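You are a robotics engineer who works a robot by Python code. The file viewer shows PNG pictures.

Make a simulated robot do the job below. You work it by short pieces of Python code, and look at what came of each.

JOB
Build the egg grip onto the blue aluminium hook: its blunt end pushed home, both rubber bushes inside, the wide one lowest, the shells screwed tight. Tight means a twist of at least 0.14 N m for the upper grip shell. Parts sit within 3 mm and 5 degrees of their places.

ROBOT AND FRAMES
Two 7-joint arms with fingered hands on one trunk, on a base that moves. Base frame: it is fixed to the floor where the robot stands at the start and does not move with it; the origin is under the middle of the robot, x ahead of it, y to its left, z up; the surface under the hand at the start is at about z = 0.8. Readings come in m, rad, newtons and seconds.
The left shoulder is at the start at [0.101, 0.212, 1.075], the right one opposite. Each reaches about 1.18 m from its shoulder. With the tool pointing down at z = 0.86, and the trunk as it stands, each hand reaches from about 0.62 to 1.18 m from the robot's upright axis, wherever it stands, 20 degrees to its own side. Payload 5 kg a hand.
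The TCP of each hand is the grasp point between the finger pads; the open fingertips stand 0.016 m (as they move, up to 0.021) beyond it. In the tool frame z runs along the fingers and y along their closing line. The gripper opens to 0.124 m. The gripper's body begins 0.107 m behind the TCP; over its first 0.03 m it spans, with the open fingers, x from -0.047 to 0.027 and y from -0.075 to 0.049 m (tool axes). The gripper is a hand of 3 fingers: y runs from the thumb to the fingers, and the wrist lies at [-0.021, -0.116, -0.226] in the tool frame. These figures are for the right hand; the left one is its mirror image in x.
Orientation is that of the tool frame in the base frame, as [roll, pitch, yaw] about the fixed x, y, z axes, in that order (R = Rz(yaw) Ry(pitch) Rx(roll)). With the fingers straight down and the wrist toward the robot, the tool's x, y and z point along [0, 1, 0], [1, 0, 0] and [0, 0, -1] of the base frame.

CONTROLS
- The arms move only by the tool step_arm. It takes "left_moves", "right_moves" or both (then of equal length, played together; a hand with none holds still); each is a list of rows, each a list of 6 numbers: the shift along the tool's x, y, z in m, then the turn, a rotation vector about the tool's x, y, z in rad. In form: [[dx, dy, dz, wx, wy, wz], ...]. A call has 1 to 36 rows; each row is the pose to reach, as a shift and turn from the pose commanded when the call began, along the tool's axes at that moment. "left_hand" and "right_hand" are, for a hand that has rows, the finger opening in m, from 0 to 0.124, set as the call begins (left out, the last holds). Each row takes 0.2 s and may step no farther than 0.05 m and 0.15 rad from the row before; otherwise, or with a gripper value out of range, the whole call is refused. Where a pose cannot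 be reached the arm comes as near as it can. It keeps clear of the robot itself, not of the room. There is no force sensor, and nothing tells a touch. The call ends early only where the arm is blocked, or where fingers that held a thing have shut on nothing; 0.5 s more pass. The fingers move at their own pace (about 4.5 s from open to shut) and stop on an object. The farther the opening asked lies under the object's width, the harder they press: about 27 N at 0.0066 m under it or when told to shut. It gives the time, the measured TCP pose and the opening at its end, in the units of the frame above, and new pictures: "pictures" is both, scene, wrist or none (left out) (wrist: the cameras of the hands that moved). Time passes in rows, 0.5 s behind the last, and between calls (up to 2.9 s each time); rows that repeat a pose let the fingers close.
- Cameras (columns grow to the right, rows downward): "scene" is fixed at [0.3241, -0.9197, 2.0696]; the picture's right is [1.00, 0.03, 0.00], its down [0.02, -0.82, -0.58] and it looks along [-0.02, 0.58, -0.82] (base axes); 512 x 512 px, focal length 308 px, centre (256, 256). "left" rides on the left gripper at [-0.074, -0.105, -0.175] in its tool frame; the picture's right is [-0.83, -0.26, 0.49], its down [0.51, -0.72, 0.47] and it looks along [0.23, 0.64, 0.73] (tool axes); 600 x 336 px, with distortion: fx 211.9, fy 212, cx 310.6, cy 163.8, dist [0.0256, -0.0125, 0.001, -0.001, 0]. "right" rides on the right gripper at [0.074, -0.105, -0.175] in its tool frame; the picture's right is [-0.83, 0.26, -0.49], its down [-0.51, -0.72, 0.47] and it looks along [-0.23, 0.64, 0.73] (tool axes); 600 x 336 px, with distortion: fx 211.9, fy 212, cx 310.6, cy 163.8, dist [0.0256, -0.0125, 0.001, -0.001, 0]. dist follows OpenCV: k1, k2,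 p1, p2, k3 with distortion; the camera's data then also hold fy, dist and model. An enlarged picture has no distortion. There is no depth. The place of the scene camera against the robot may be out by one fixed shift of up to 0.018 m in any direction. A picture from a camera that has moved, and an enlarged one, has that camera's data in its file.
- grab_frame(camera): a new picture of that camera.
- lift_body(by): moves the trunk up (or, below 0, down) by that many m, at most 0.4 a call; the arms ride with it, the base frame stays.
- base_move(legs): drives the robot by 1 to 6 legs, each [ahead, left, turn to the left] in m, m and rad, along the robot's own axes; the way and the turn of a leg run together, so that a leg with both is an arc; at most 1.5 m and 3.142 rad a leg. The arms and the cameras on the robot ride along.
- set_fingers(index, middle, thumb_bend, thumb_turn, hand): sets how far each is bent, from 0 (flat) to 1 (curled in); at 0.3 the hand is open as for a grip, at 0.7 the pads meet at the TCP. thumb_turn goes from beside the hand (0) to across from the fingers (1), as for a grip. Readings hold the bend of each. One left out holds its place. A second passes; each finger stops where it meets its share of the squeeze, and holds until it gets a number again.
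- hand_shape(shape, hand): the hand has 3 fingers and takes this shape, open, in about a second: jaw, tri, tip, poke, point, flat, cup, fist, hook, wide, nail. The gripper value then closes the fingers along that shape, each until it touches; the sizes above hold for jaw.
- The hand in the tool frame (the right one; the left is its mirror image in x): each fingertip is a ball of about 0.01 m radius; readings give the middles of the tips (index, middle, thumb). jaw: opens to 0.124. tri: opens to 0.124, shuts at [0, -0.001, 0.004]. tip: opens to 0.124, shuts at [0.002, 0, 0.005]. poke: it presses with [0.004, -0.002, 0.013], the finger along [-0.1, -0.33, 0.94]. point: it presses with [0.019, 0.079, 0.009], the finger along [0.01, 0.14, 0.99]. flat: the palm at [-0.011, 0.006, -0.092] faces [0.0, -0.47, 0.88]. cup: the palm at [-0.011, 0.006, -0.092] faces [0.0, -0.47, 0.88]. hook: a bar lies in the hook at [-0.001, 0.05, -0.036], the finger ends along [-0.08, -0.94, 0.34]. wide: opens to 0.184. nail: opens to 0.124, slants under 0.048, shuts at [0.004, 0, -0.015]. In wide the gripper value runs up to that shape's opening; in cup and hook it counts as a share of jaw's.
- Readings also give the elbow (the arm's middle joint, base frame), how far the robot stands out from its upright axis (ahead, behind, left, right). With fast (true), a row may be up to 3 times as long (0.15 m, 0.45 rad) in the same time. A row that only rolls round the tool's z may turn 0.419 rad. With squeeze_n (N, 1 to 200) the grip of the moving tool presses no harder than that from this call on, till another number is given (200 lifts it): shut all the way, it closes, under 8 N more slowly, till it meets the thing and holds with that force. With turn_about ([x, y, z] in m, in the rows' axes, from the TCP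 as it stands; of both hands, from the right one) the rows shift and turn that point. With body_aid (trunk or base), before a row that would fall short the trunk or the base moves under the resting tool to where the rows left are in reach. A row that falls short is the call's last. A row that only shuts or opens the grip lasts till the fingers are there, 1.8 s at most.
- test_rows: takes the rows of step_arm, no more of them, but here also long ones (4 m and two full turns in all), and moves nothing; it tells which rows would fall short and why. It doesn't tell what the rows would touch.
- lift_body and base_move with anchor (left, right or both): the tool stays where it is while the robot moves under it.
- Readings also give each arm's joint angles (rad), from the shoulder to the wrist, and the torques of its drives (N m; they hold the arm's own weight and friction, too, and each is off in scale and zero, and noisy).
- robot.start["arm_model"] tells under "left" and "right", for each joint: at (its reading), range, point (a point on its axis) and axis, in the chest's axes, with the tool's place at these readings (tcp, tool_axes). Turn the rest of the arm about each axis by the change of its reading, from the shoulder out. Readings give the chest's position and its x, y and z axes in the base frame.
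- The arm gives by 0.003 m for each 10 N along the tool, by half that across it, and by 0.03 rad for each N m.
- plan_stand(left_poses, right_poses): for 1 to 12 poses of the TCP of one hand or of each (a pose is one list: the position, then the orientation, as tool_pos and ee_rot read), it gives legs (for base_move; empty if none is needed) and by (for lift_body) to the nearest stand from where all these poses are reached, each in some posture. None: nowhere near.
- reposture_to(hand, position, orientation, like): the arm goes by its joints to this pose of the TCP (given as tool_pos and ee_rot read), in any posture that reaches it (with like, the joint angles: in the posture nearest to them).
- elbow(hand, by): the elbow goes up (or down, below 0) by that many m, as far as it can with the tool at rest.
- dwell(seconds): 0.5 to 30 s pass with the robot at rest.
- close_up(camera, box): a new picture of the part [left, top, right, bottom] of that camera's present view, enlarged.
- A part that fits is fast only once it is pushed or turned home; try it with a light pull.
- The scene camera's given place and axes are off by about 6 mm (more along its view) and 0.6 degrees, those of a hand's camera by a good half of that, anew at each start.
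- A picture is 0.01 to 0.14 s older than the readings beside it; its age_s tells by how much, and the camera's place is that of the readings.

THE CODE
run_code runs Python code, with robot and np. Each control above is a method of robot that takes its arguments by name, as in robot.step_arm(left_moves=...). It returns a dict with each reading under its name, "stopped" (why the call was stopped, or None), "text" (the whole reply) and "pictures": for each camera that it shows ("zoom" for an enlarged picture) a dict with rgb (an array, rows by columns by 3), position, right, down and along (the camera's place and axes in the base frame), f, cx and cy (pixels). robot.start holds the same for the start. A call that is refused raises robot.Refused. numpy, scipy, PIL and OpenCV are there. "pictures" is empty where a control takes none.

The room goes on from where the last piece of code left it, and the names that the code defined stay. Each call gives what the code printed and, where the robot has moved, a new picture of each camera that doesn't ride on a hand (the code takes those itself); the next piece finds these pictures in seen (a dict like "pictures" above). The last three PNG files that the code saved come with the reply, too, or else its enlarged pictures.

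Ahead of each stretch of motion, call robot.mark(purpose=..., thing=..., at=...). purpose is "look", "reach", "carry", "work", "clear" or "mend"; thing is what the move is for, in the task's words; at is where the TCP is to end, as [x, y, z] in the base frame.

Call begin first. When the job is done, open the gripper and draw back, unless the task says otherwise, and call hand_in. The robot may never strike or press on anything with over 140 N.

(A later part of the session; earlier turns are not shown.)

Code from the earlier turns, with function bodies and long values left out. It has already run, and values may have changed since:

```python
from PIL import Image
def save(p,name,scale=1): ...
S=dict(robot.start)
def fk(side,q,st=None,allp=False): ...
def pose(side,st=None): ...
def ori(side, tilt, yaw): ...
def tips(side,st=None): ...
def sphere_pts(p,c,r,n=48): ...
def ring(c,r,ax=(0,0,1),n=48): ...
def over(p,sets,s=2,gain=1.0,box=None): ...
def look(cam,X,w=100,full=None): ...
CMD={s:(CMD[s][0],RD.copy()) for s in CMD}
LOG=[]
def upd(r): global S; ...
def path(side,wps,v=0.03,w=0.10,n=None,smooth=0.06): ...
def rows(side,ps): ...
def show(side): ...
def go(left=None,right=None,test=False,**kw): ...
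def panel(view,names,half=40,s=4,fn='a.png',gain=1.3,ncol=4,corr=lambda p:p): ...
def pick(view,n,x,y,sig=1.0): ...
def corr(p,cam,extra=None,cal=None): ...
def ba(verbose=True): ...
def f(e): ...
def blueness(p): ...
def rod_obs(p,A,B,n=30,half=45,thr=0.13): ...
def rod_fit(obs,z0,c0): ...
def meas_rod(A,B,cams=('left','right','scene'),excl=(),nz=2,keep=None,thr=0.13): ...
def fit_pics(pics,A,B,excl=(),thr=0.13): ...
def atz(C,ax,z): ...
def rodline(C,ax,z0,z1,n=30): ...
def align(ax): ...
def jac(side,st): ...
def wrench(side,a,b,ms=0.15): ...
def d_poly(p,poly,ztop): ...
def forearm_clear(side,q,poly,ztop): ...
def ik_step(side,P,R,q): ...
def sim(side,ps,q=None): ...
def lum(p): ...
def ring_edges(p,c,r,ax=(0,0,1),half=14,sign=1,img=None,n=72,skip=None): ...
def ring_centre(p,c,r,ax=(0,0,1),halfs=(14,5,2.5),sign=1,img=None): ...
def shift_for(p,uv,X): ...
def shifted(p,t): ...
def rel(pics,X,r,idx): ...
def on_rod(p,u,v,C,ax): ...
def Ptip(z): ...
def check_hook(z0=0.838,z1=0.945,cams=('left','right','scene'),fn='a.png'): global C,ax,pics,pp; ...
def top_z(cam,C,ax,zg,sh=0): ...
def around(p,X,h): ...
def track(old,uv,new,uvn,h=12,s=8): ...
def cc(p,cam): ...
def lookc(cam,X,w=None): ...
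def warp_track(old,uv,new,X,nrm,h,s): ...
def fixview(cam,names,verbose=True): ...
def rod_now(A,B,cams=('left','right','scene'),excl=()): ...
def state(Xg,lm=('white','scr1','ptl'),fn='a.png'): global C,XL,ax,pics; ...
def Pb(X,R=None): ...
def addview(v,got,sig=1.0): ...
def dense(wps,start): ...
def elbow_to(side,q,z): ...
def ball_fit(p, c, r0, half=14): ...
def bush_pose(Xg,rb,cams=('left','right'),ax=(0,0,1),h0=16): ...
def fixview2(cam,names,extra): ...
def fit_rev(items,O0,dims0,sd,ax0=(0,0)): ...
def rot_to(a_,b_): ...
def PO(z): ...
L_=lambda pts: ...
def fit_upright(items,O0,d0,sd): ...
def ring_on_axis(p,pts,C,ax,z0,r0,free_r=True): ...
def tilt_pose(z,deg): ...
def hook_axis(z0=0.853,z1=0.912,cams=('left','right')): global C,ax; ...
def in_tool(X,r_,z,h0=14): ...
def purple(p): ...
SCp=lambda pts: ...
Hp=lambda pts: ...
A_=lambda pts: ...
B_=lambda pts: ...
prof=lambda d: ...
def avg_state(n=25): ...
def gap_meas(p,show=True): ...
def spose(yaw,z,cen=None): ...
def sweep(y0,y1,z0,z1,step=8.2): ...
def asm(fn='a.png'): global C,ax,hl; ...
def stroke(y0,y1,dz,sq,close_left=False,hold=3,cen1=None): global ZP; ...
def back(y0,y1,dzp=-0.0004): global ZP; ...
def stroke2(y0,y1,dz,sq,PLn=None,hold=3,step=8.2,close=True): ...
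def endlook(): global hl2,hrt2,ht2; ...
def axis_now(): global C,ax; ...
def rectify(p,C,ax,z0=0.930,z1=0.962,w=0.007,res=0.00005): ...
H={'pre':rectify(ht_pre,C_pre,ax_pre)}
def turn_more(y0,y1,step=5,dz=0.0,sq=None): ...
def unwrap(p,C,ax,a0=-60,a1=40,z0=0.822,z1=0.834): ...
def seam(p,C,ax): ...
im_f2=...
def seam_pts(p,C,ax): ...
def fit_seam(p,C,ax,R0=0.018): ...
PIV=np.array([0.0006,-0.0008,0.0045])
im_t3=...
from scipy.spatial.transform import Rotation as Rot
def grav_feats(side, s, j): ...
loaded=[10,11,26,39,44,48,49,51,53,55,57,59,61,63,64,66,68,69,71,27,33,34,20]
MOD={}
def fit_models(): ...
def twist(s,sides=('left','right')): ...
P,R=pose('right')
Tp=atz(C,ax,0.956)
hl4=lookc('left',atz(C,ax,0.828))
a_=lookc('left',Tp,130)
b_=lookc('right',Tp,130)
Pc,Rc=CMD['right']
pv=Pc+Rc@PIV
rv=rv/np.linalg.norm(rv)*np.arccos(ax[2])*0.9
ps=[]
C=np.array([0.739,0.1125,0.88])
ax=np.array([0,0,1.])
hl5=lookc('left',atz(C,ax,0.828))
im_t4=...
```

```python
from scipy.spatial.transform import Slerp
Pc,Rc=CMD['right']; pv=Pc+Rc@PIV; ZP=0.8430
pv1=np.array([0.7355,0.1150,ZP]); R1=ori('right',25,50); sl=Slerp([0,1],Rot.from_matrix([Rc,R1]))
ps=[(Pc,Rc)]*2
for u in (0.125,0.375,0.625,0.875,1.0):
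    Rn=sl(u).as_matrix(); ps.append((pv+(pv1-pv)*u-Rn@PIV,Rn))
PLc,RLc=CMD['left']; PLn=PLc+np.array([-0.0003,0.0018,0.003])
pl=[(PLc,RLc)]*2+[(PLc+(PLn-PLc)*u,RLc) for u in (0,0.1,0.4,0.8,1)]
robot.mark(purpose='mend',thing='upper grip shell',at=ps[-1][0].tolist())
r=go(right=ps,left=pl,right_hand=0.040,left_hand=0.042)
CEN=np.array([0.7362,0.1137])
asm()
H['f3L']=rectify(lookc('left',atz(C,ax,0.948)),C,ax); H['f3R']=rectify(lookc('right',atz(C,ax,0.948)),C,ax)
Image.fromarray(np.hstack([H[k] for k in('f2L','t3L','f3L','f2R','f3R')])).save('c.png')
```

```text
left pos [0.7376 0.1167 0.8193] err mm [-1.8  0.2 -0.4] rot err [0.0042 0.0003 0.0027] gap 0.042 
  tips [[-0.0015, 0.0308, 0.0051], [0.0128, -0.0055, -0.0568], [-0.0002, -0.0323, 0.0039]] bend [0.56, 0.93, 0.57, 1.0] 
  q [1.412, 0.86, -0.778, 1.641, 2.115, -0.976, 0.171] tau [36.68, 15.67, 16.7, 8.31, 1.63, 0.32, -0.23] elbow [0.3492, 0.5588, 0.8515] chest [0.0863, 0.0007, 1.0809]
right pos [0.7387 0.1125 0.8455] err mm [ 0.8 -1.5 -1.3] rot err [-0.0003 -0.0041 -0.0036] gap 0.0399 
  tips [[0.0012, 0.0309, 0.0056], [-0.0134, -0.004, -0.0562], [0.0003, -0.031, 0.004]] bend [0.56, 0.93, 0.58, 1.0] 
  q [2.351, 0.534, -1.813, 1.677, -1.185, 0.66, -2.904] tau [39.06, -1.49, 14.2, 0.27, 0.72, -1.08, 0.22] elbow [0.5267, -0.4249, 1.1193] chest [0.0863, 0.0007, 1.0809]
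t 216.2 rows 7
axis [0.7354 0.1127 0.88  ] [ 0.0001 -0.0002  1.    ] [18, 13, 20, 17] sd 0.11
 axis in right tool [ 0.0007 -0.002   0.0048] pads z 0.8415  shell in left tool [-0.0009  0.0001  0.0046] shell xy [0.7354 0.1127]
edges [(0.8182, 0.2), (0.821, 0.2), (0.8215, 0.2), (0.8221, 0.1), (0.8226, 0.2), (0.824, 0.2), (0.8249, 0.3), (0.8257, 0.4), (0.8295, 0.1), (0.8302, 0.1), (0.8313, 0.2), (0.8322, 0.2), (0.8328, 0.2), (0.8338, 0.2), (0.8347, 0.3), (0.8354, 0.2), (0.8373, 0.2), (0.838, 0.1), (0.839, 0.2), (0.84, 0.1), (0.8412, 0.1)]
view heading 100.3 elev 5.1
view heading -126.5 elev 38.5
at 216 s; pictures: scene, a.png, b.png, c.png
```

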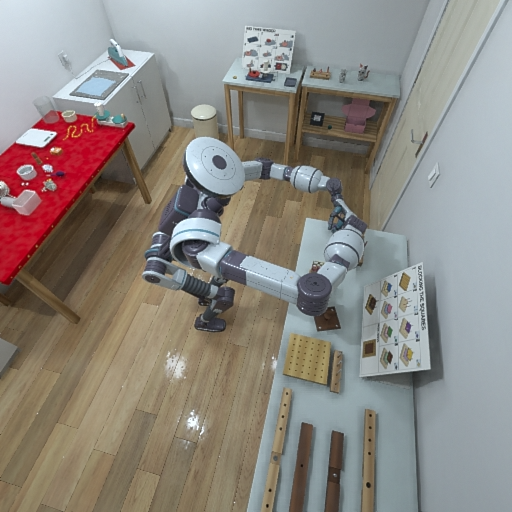

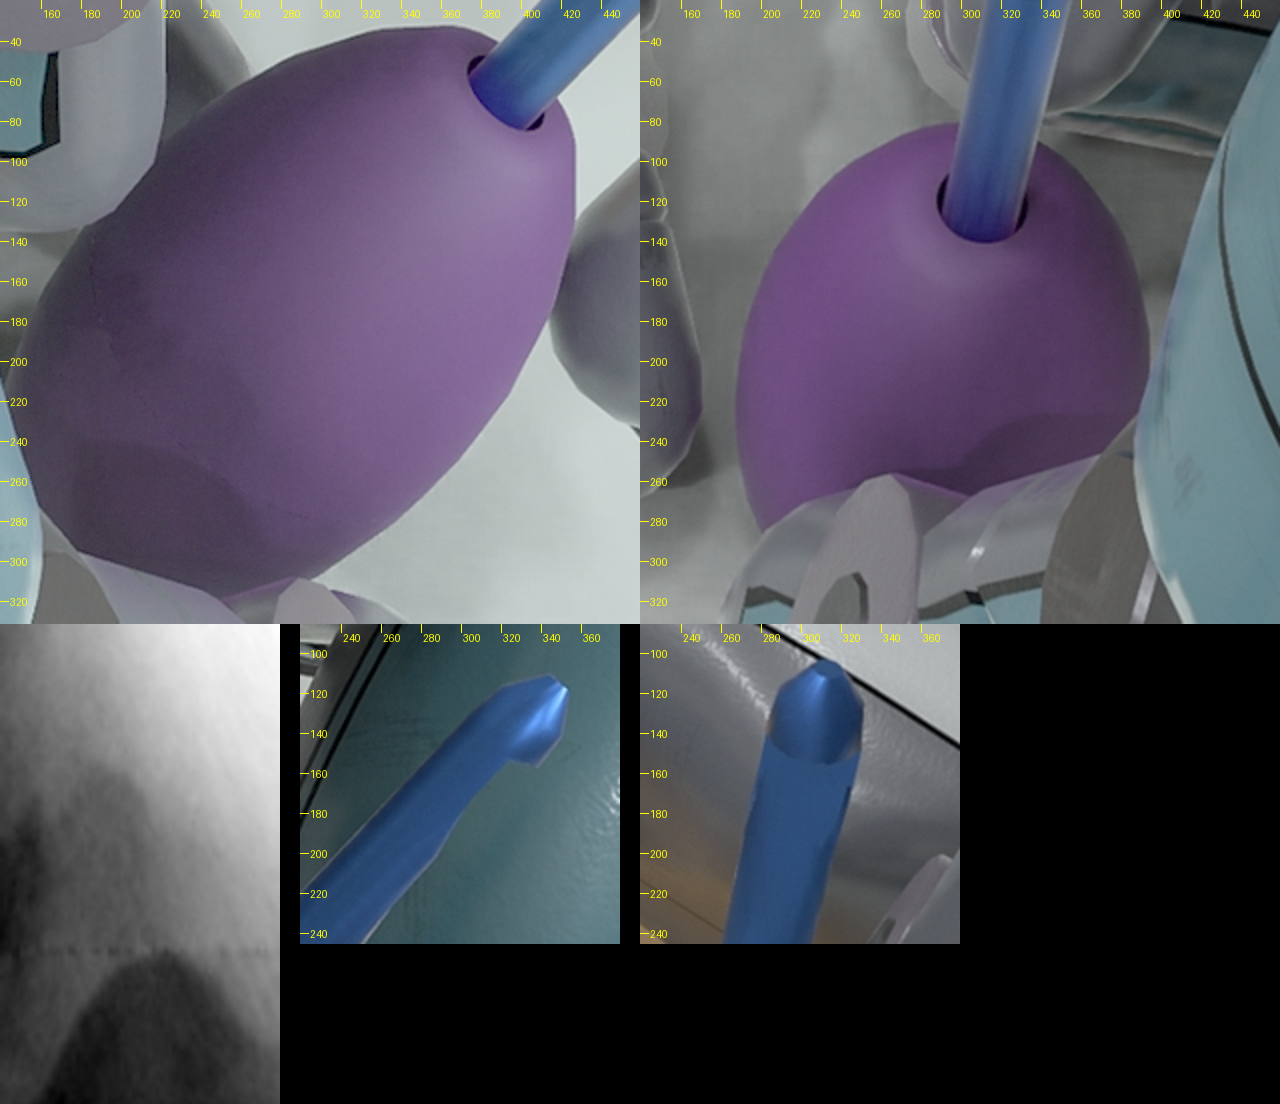

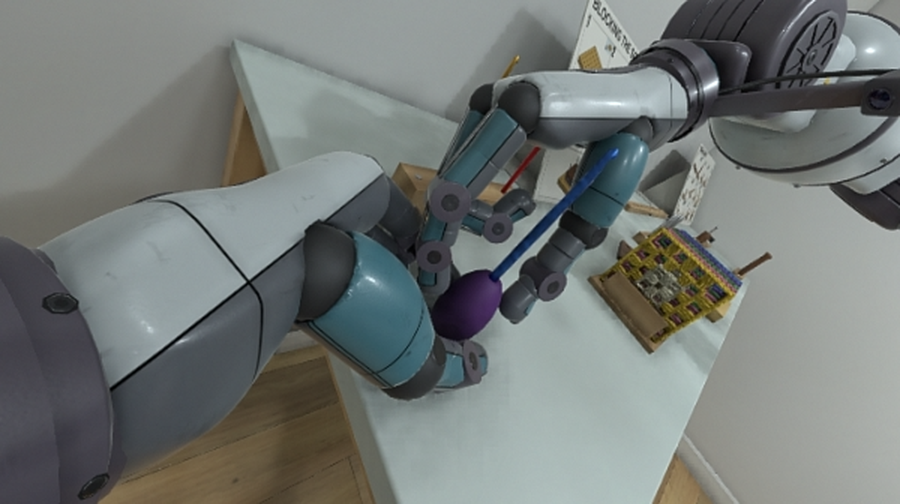

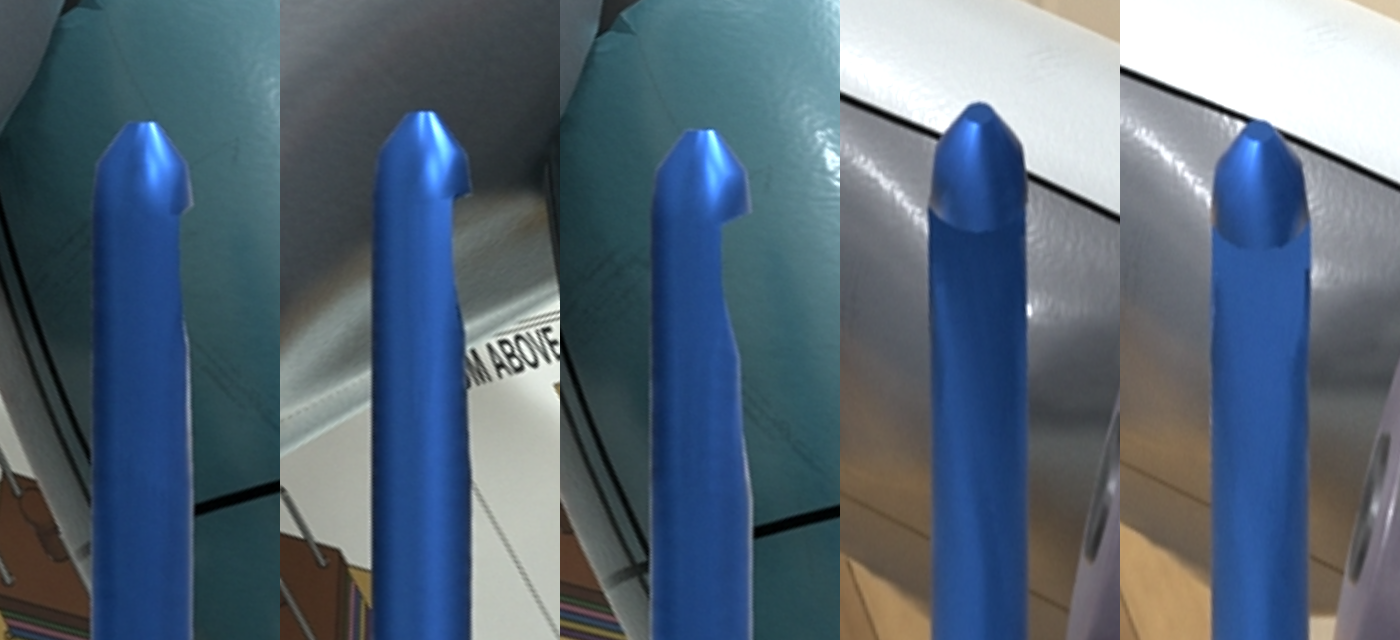

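```python
Pc,Rc=CMD['right']; c0=(Pc+Rc@PIV)[:2]+[-0.0007,-0.0008]; c1=np.array([0.7345,0.1132])
ps=[spose(50,ZP,c0)]*4+[spose(50-18*u,ZP-0.001*u,c0+(c1-c0)*u) for u in (0.25,0.62,1.0)]
robot.mark(purpose='work',thing='upper grip shell',at=ps[-1][0].tolist())
r=go(right=ps,left=[CMD['left']],right_hand=0.0,left_hand=0.0,squeeze_n=26)
S_t4=dict(S)
print('twist',twist(S),'L',twist(S,('left',)),'R',twist(S,('right',)))
axis_now()
H['t4L']=rectify(lookc('left',atz(C,ax,0.948)),C,ax); H['t4R']=rectify(lookc('right',atz(C,ax,0.948)),C,ax)
Image.fromarray(np.hstack([H[k] for k in('f3L','t4L','f3R','t4R')])).save('a.png')
save(lookc('left',np.array([0.737,0.1125,0.828]),160),'b.png',2)
for dz in (0.001,-0.002,0.003): im_t5=seam(lookc('left',atz(C,ax,0.828+dz)),C,ax)
Image.fromarray(np.vstack([im_t4,im_t5])).save('c.png')
```

```text
left pos [0.7373 0.1156 0.8189] err mm [-2.1 -0.9 -0.8] rot err [0.0061 0.0017 0.0002] gap 0.0302 
  tips [[-0.0024, 0.0248, 0.0055], [0.013, -0.0055, -0.0682], [0.0012, -0.0231, 0.0034]] bend [0.6, 1.0, 0.61, 1.0] 
  q [1.415, 0.859, -0.78, 1.637, 2.117, -0.983, 0.171] tau [37.19, 17.41, 16.59, 7.07, 1.39, 0.42, -0.17] elbow [0.3514, 0.5567, 0.8477] chest [0.0861, 0.0002, 1.0809]
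right pos [0.7381 0.1112 0.8458] err mm [ 1.6 -0.3 -0. ] rot err [0.0051 0.0026 0.0044] gap 0.027 
  tips [[0.0017, 0.0215, 0.0053], [-0.0125, -0.0025, -0.0704], [-0.0028, -0.0224, 0.0031]] bend [0.61, 1.0, 0.61, 1.0] 
  q [2.538, 0.52, -2.047, 1.822, -1.553, 0.454, -2.22] tau [34.47, 0.9, 11.27, -3.19, 0.06, -0.29, 0.09] elbow [0.518, -0.423, 1.1905] chest [0.0861, 0.0002, 1.0809]
t 218.1 rows 7
twist (array([ 0.024, -3.412, -0.13 , -0.027,  0.025, -0.21 ]), 0.072, 35.9) L (array([-0.492, -2.538,  0.578,  0.007, -0.009, -0.108]), 0.172, 4.1) R (array([ 0.692, -2.091, -2.528,  0.008,  0.009, -0.309]), 0.101, 9.5)
axis [0.7352 0.1117 0.88  ] [-0.0319  0.0127  0.9994] [18, 15, 19, 18] sd 0.02 tilt 1.9664963678722491
 axis in right tool [-0.0009 -0.0014  0.004 ] pads z 0.8418  shell in left tool [-0.0006  0.0023  0.0043] shell xy [0.7373 0.1108]
view heading 99.5 elev 5.5
view heading -142.3 elev 39.0
[(0.8248, 0.038), (0.8277, 0.014), (0.8306, 0.016), (0.8249, 0.015), (0.8256, 0.022), (0.8249, 0.021)] mean 0.021
[(0.8248, 0.039), (0.8254, 0.021), (0.831, 0.006), (0.8249, 0.003), (0.8261, 0.012), (0.8272, 0.015)] mean 0.016
[(0.8249, 0.02), (0.825, 0.042), (0.8249, 0.028), (0.8249, 0.009), (0.8248, 0.023), (0.8234, 0.01)] mean 0.022
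at 218 s; pictures: scene, a.png, b.png, c.png
```

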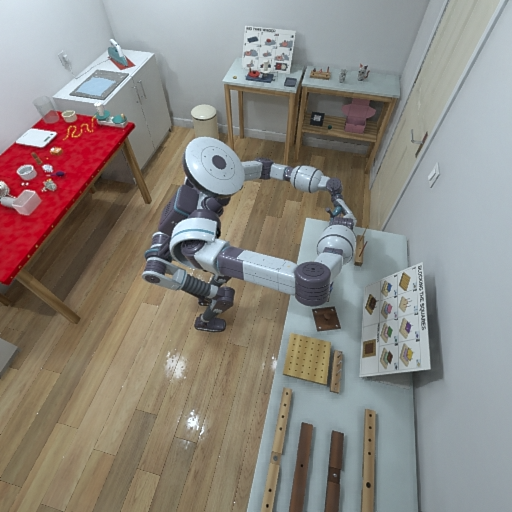

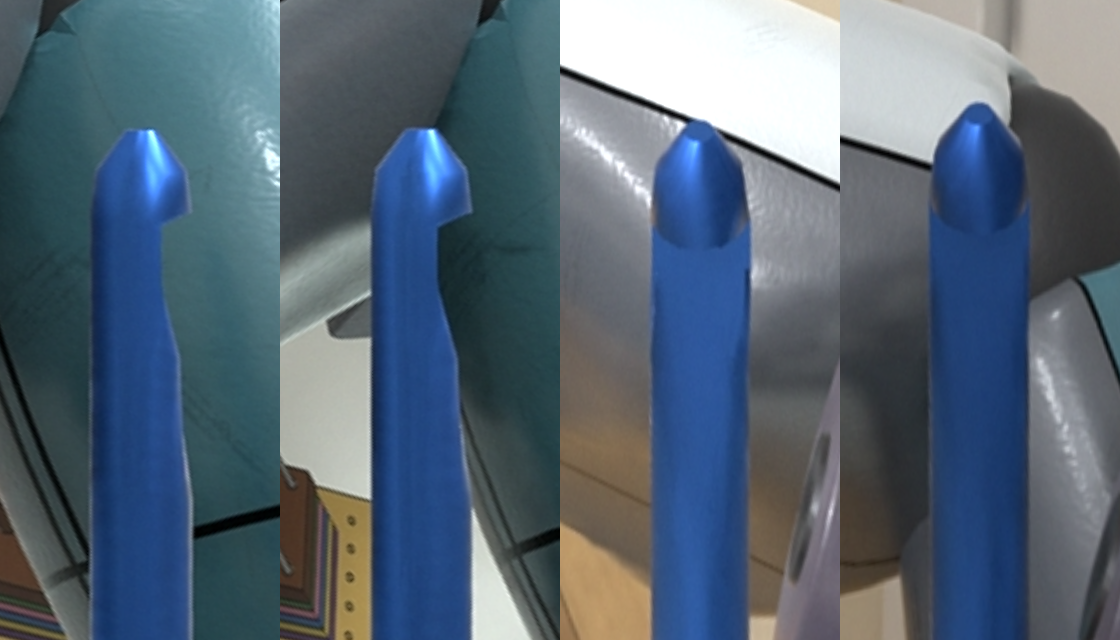

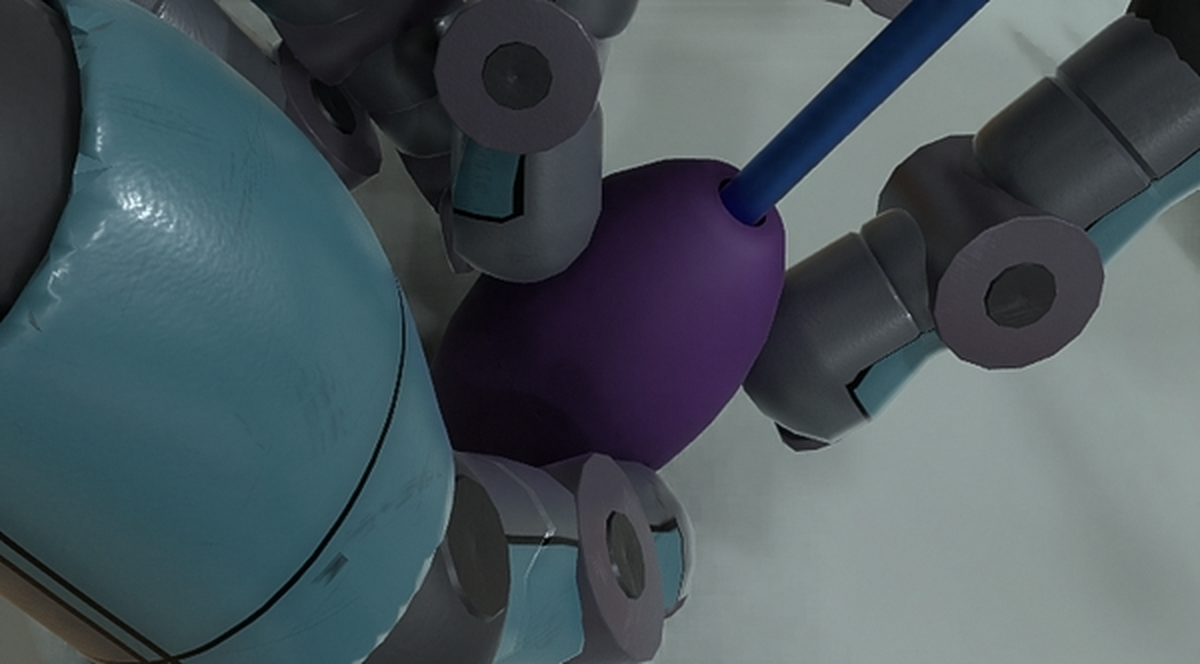

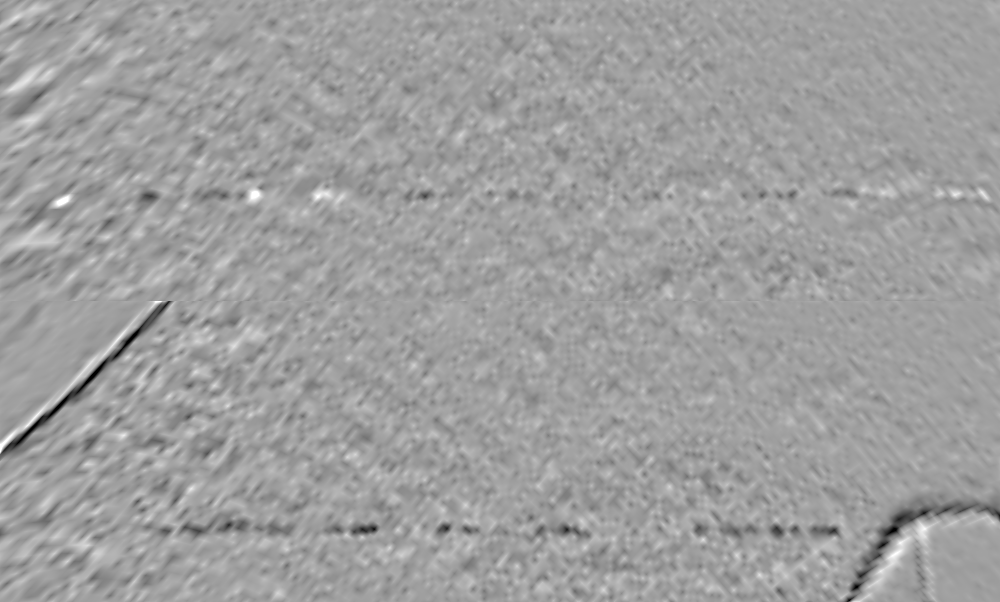

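```python
r=turn_more(32,24,4,-0.0003)
S_t5=dict(S)
print('twist',twist(S),'L',twist(S,('left',)),'R',twist(S,('right',)))
axis_now()
H['t5L']=rectify(lookc('left',atz(C,ax,0.948)),C,ax); H['t5R']=rectify(lookc('right',atz(C,ax,0.948)),C,ax)
Image.fromarray(np.hstack([H[k] for k in('f3L','t4L','t5L','t4R','t5R')])).save('a.png')
save(lookc('left',np.array([0.737,0.1125,0.828]),160),'b.png',2)
for dz in (0.001,-0.002,0.003): im_t6=seam(lookc('left',atz(C,ax,0.828+dz)),C,ax)
Image.fromarray(np.vstack([im_t4,im_t5,im_t6])).save('c.png')
```

```text
right pos [0.7358 0.1119 0.8462] err mm [-0.4  0.6  0.1] rot err [ 0.0019 -0.0027  0.0058] gap 0.0263 
  tips [[0.0034, 0.0219, 0.0047], [-0.0118, -0.0034, -0.0706], [-0.0028, -0.0224, 0.0031]] bend [0.62, 1.0, 0.61, 1.0] 
  q [2.58, 0.508, -2.086, 1.88, -1.827, 0.478, -1.826] tau [32.79, 1.41, 10.45, -2.06, -0.16, -0.2, 0.15] elbow [0.5153, -0.4181, 1.2082] chest [0.0852, 0.0011, 1.0816]
t 219.0 rows 2
twist (array([-0.827, -3.624,  0.407, -0.032,  0.042, -0.088]), 0.066, 70.6) L (array([-1.798, -2.777,  1.259, -0.001, -0.015,  0.132]), 0.172, 1.1) R (array([ 0.658, -0.623, -3.99 ,  0.016, -0.   , -0.231]), 0.093, 20.2)
axis [0.7366 0.1135 0.88  ] [-0.0348  0.01    0.9993] [18, 15, 21, 18] sd 0.03 tilt 2.076207924585548
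 axis in right tool [-0.0012  0.0024  0.0032] pads z 0.8428  shell in left tool [0.0006 0.0026 0.0018] shell xy [0.7389 0.1128]
view heading 99.3 elev 5.7
view heading -151.3 elev 38.7
[(0.8328, 0.013), (0.8287, 0.015), (0.8289, 0.009), (0.8313, 0.008), (0.8294, 0.013), (0.8306, 0.008)] mean 0.011
[(0.8276, 0.021), (0.8283, 0.022), (0.8294, 0.014), (0.8318, 0.009), (0.8292, 0.016), (0.8282, 0.015)] mean 0.016
[(0.8267, 0.009), (0.8284, 0.023), (0.8294, 0.009), (0.8261, 0.005), (0.8223, 0.008), (0.8304, 0.012)] mean 0.011
at 219 s; pictures: scene, a.png, b.png, c.png
```

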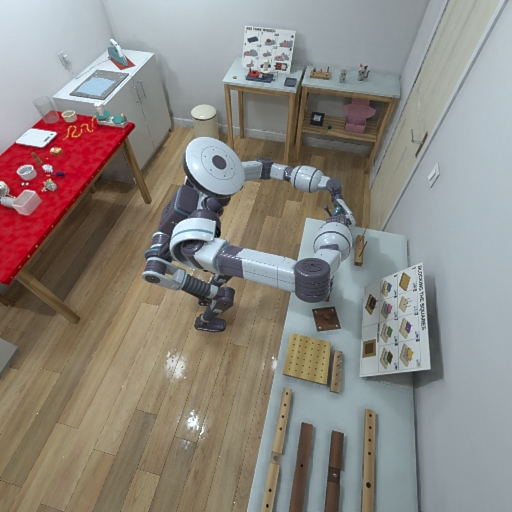

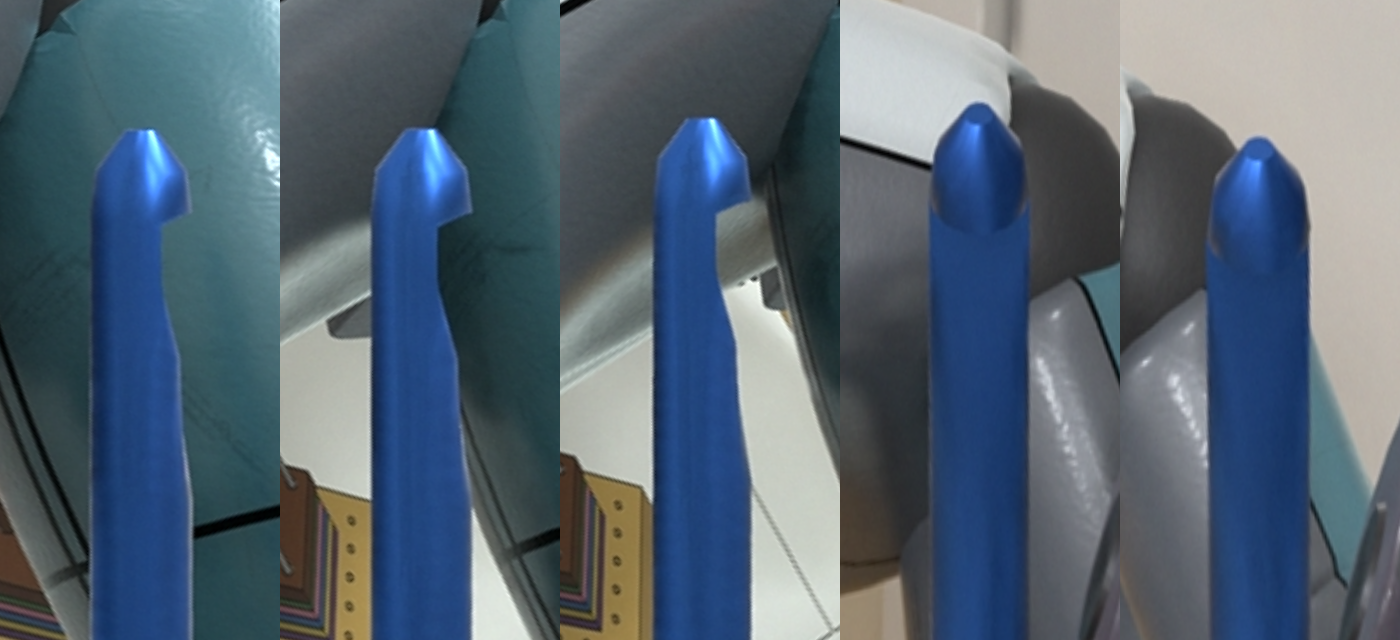

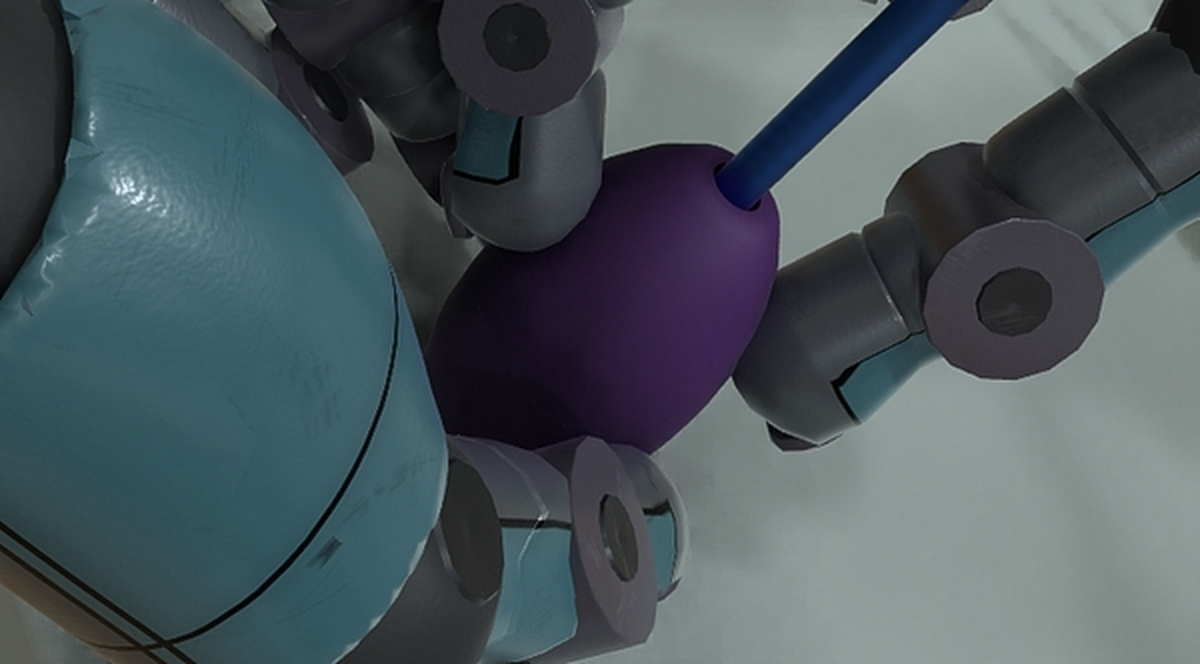

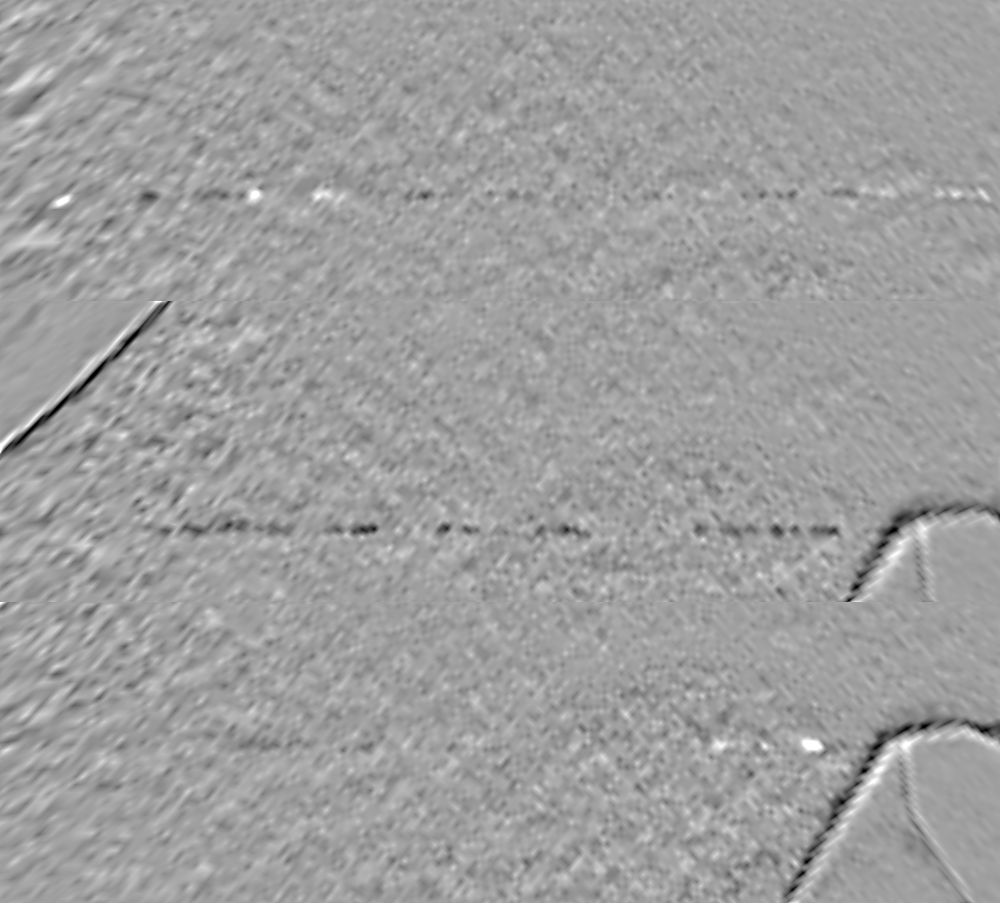

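```python
robot.mark(purpose='clear',thing='egg grip',at=CMD['right'][0].tolist())
r=go(right=[CMD['right']],left=[CMD['left']],right_hand=0.050,left_hand=0.058)
S_f4=dict(S)
print('unloaded',twist(S),'L',twist(S,('left',)),'R',twist(S,('right',)))
print('t=213 R',twist(LOG[72],('right',)))
axis_now()
H['f4L']=rectify(lookc('left',atz(C,ax,0.948)),C,ax)
save(robot.grab_frame(camera='left')['pictures']['left'],'a.png',1.5)
save(lookc('left',np.array([0.737,0.1125,0.828]),160),'b.png',2)
for dz in (0.001,-0.002,0.003): im_t7=seam(lookc('left',atz(C,ax,0.828+dz)),C,ax)
Image.fromarray(np.vstack([im_t6,im_t7])).save('c.png')
```

```text
left pos [0.7379 0.1165 0.8191] err mm [-1.5 -0.  -0.6] rot err [0.0033 0.0008 0.0017] gap 0.0586 
  tips [[0.0002, 0.0394, 0.0059], [0.0126, -0.005, -0.0575], [-0.0005, -0.0399, 0.004]] bend [0.51, 0.93, 0.51, 1.0] 
  q [1.412, 0.86, -0.778, 1.641, 2.115, -0.976, 0.171] tau [37.09, 15.66, 16.66, 8.52, 1.52, 0.39, -0.21] elbow [0.3493, 0.5565, 0.847] chest [0.0857, 0.0011, 1.0816]
right pos [0.7379 0.1111 0.8457] err mm [ 1.7 -0.2 -0.4] rot err [-0.0006 -0.0019 -0.0033] gap 0.0498 
  tips [[0.0003, 0.0356, 0.005], [-0.012, -0.0042, -0.0572], [0.0007, -0.0355, 0.0044]] bend [0.53, 0.93, 0.54, 1.0] 
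  q [2.576, 0.511, -2.084, 1.881, -1.843, 0.483, -1.812] tau [35.85, -1.88, 13.28, -2.31, -0.04, -0.92, 0.02] elbow [0.5136, -0.4185, 1.2052] chest [0.0857, 0.0011, 1.0816]
t 220.6 rows 1
unloaded (array([-0.418, -0.233,  0.156, -0.014,  0.02 ,  0.04 ]), 0.065, 5.4) L (array([-0.661, -0.077,  0.24 , -0.005,  0.009,  0.098]), 0.172, 0.6) R (array([-0.474, -0.299,  0.107, -0.004,  0.005,  0.03 ]), 0.092, 4.6)
t=213 R (array([-1.099,  0.383, -4.537,  0.006,  0.007,  0.191]), 0.086, 8.7)
axis [0.7386 0.1111 0.88  ] [0.0001 0.0014 1.    ] [18, 15, 20, 17] sd 0.03 tilt 0.07949033352282389
 axis in right tool [-0.002   0.0006  0.0035] pads z 0.8416  shell in left tool [-0.0001  0.0033  0.0048] shell xy [0.7386 0.111 ]
view heading 101.0 elev 5.4
[(0.8226, 0.013), (0.8234, 0.012), (0.8289, 0.012), (0.8305, 0.009), (0.8274, 0.004), (0.8301, 0.009)] mean 0.01
[(0.8268, 0.023), (0.8272, 0.011), (0.8274, 0.013), (0.8278, 0.007), (0.8226, 0.006), (0.8322, 0.006)] mean 0.011
[(0.8264, 0.016), (0.8304, 0.008), (0.8274, 0.009), (0.8307, 0.011), (0.8318, 0.008), (0.8274, 0.005)] mean 0.01
at 221 s; pictures: scene, a.png, b.png, c.png
```

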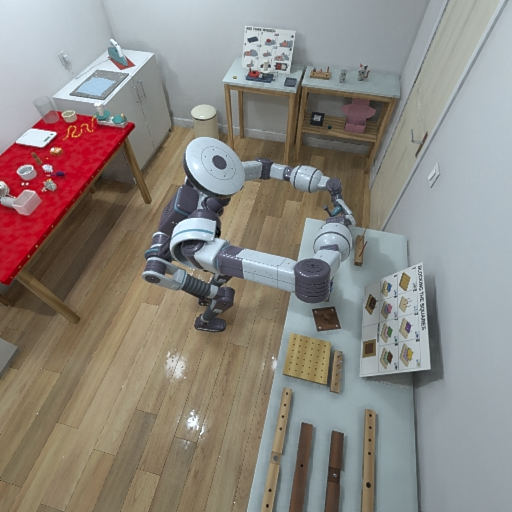

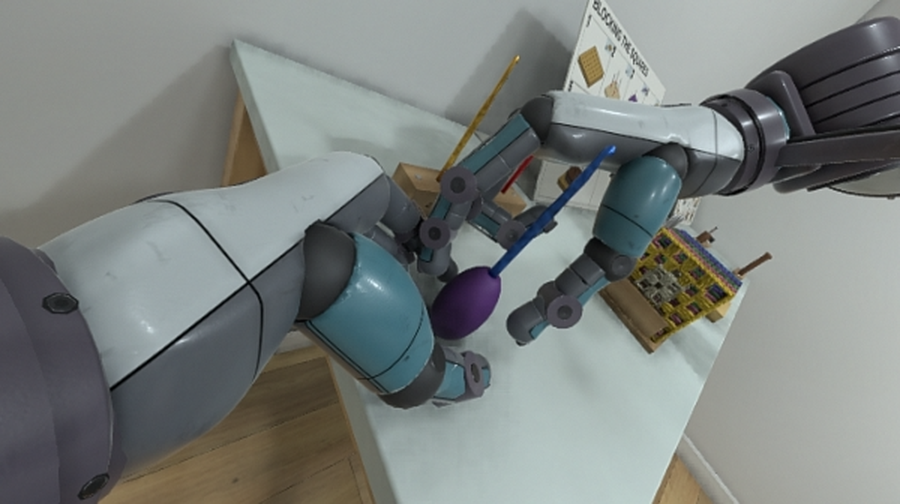

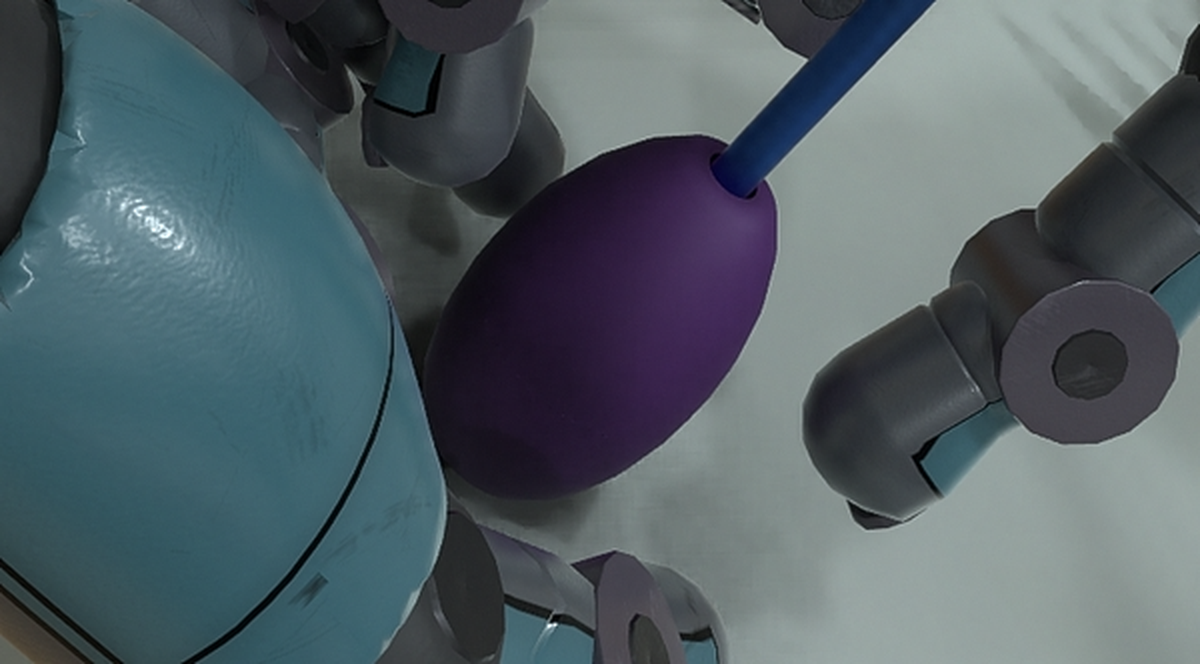

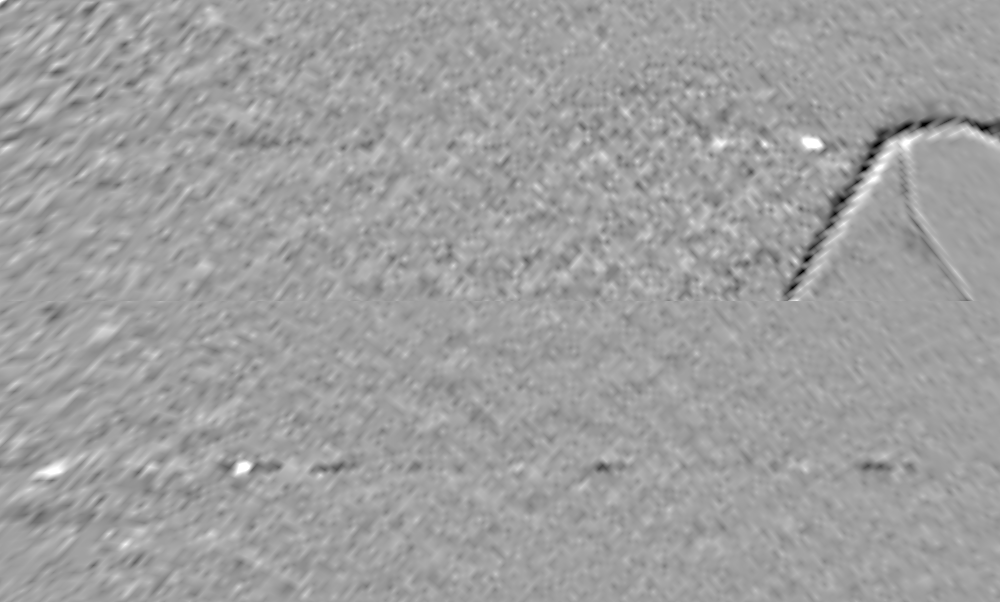

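```python
PRc,RRc=CMD['right']; PLc,RLc=CMD['left']
hd=lambda a: np.array([np.cos(np.radians(a)),np.sin(np.radians(a)),0])
wr=[(PRc+0.028*hd(-68)+[0,0,0.06],RRc),(PRc+np.array([-0.03,-0.11,0.17]),RRc)]
wl=[(PLc+0.06*hd(60)+[0,0,0.022],RLc),(PLc+np.array([0.02,0.15,0.11]),RLc)]
pr_=path('right',wr,n=12); pl_=path('left',wl,n=11); pl_=[CMD['left']]+pl_
for a_,b_ in zip(pr_,pl_):
    print(a_[0],'hook top in R tool',a_[1].T@(atz(C,ax,0.955)-a_[0]),'| L',b_[0],b_[1].T@(atz(C,ax,0.826)-b_[0]))
go(right=pr_,left=pl_,test=True)
```

```text
[0.7369 0.1095 0.8502] hook top in R tool [ 0.0451  0.0022 -0.0946] | L [0.7394 0.1165 0.8197] [-0.0078  0.0021  0.002 ]
[0.7391 0.1042 0.8626] hook top in R tool [ 0.0451  0.0024 -0.081 ] | L [0.7418 0.1207 0.8215] [-0.0083  0.0021  0.007 ]
[0.7425 0.0956 0.8823] hook top in R tool [ 0.0451  0.0028 -0.0592] | L [0.7489 0.133  0.8267] [-0.0096  0.0021  0.0221]
[0.7446 0.0865 0.9016] hook top in R tool [ 0.0453  0.0046 -0.0378] | L [0.7592 0.151  0.8344] [-0.0114  0.0021  0.0443]
[0.7417 0.0752 0.9192] hook top in R tool [ 0.0461  0.0119 -0.018 ] | L [0.767  0.1688 0.8436] [-0.0111  0.0043  0.0656]
[0.7358 0.0626 0.9359] hook top in R tool [0.0473 0.0224 0.001 ] | L [0.7676 0.1856 0.8571] [-0.0052  0.0122  0.0847]
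[0.7297 0.0499 0.9525] hook top in R tool [0.0485 0.0331 0.0199] | L [0.766  0.2021 0.8719] [0.0025 0.0218 0.1032]
[0.7235 0.0372 0.9691] hook top in R tool [0.0498 0.0439 0.0387] | L [0.7643 0.2186 0.8867] [0.0102 0.0315 0.1216]
[0.7174 0.0245 0.9857] hook top in R tool [0.051  0.0546 0.0576] | L [0.7626 0.2351 0.9015] [0.018  0.0412 0.1401]
[0.7113 0.0119 1.0023] hook top in R tool [0.0522 0.0654 0.0765] | L [0.7609 0.2515 0.9163] [0.0257 0.0509 0.1585]
[0.7075 0.0039 1.0127] hook top in R tool [0.053  0.0721 0.0883] | L [0.7598 0.2628 0.9264] [0.031  0.0575 0.1711]
[0.7062 0.0013 1.0161] hook top in R tool [0.0533 0.0743 0.0923] | L [0.7594 0.2665 0.9297] [0.0327 0.0597 0.1753]
every row is in reach
left fingertips at the last pose, as now bent (base frame): [[0.79, 0.243, 0.928], [0.782, 0.319, 0.943], [0.722, 0.283, 0.929]]
right fingertips at the last pose, as now bent (base frame): [[0.738, 0.017, 1.011], [0.718, -0.033, 1.062], [0.674, -0.012, 1.012]]
at 221 s; pictures: scene
```

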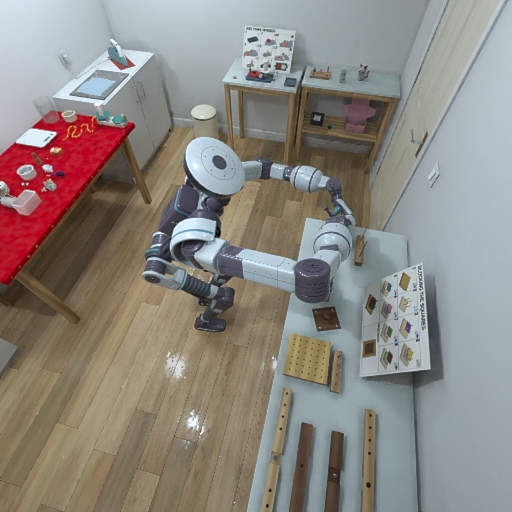

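```python
robot.mark(purpose='clear',thing='egg grip',at=pr_[-1][0].tolist())
r=go(right=pr_,left=pl_,pictures='wrist')
Lf=r['pictures']['left']; Rf=r['pictures']['right']
Image.fromarray(np.vstack([Lf['rgb'],Rf['rgb']]).astype(np.uint8)).resize((1050,1176),Image.LANCZOS).save('a.png')
sc=lookc('scene',np.array([0.77,0.05,0.85]),100); save(sc,'b.png',2)
try:
    e1=lookc('left',atz(C,ax,0.875),150); save(e1,'c.png',2)
except Exception as ex: print(ex)
```

```text
left pos [0.7579 0.2669 0.9295] err mm [-1.5  0.4 -0.2] rot err [ 0.0064 -0.0019  0.0056] gap 0.0584 
  tips [[0.0002, 0.0394, 0.0059], [0.0131, -0.0055, -0.0557], [-0.0005, -0.0399, 0.004]] bend [0.51, 0.93, 0.51, 1.0] 
  q [1.529, 0.983, -0.672, 1.48, 2.269, -1.246, 0.133] tau [36.81, 18.21, 16.63, 6.83, 1.84, 0.17, -0.22] elbow [0.3402, 0.5968, 0.9112] chest [0.0862, 0.0003, 1.0826]
right pos [0.7072 0.0007 1.0161] err mm [ 1.  -0.6 -0. ] rot err [ 0.0001 -0.0035 -0.0032] gap 0.0499 
  tips [[0.0007, 0.0336, 0.0053], [-0.012, -0.0042, -0.0572], [0.0007, -0.0355, 0.0044]] bend [0.53, 0.93, 0.54, 1.0] 
  q [2.642, 0.815, -1.785, 1.979, -1.461, 0.806, -2.203] tau [29.79, -6.91, 13.1, -3.1, 0.16, -1.05, 0.06] elbow [0.428, -0.5378, 1.2086] chest [0.0862, 0.0003, 1.0826]
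t 223.4 rows 12
at 223 s; pictures: scene, a.png, b.png, c.png
```

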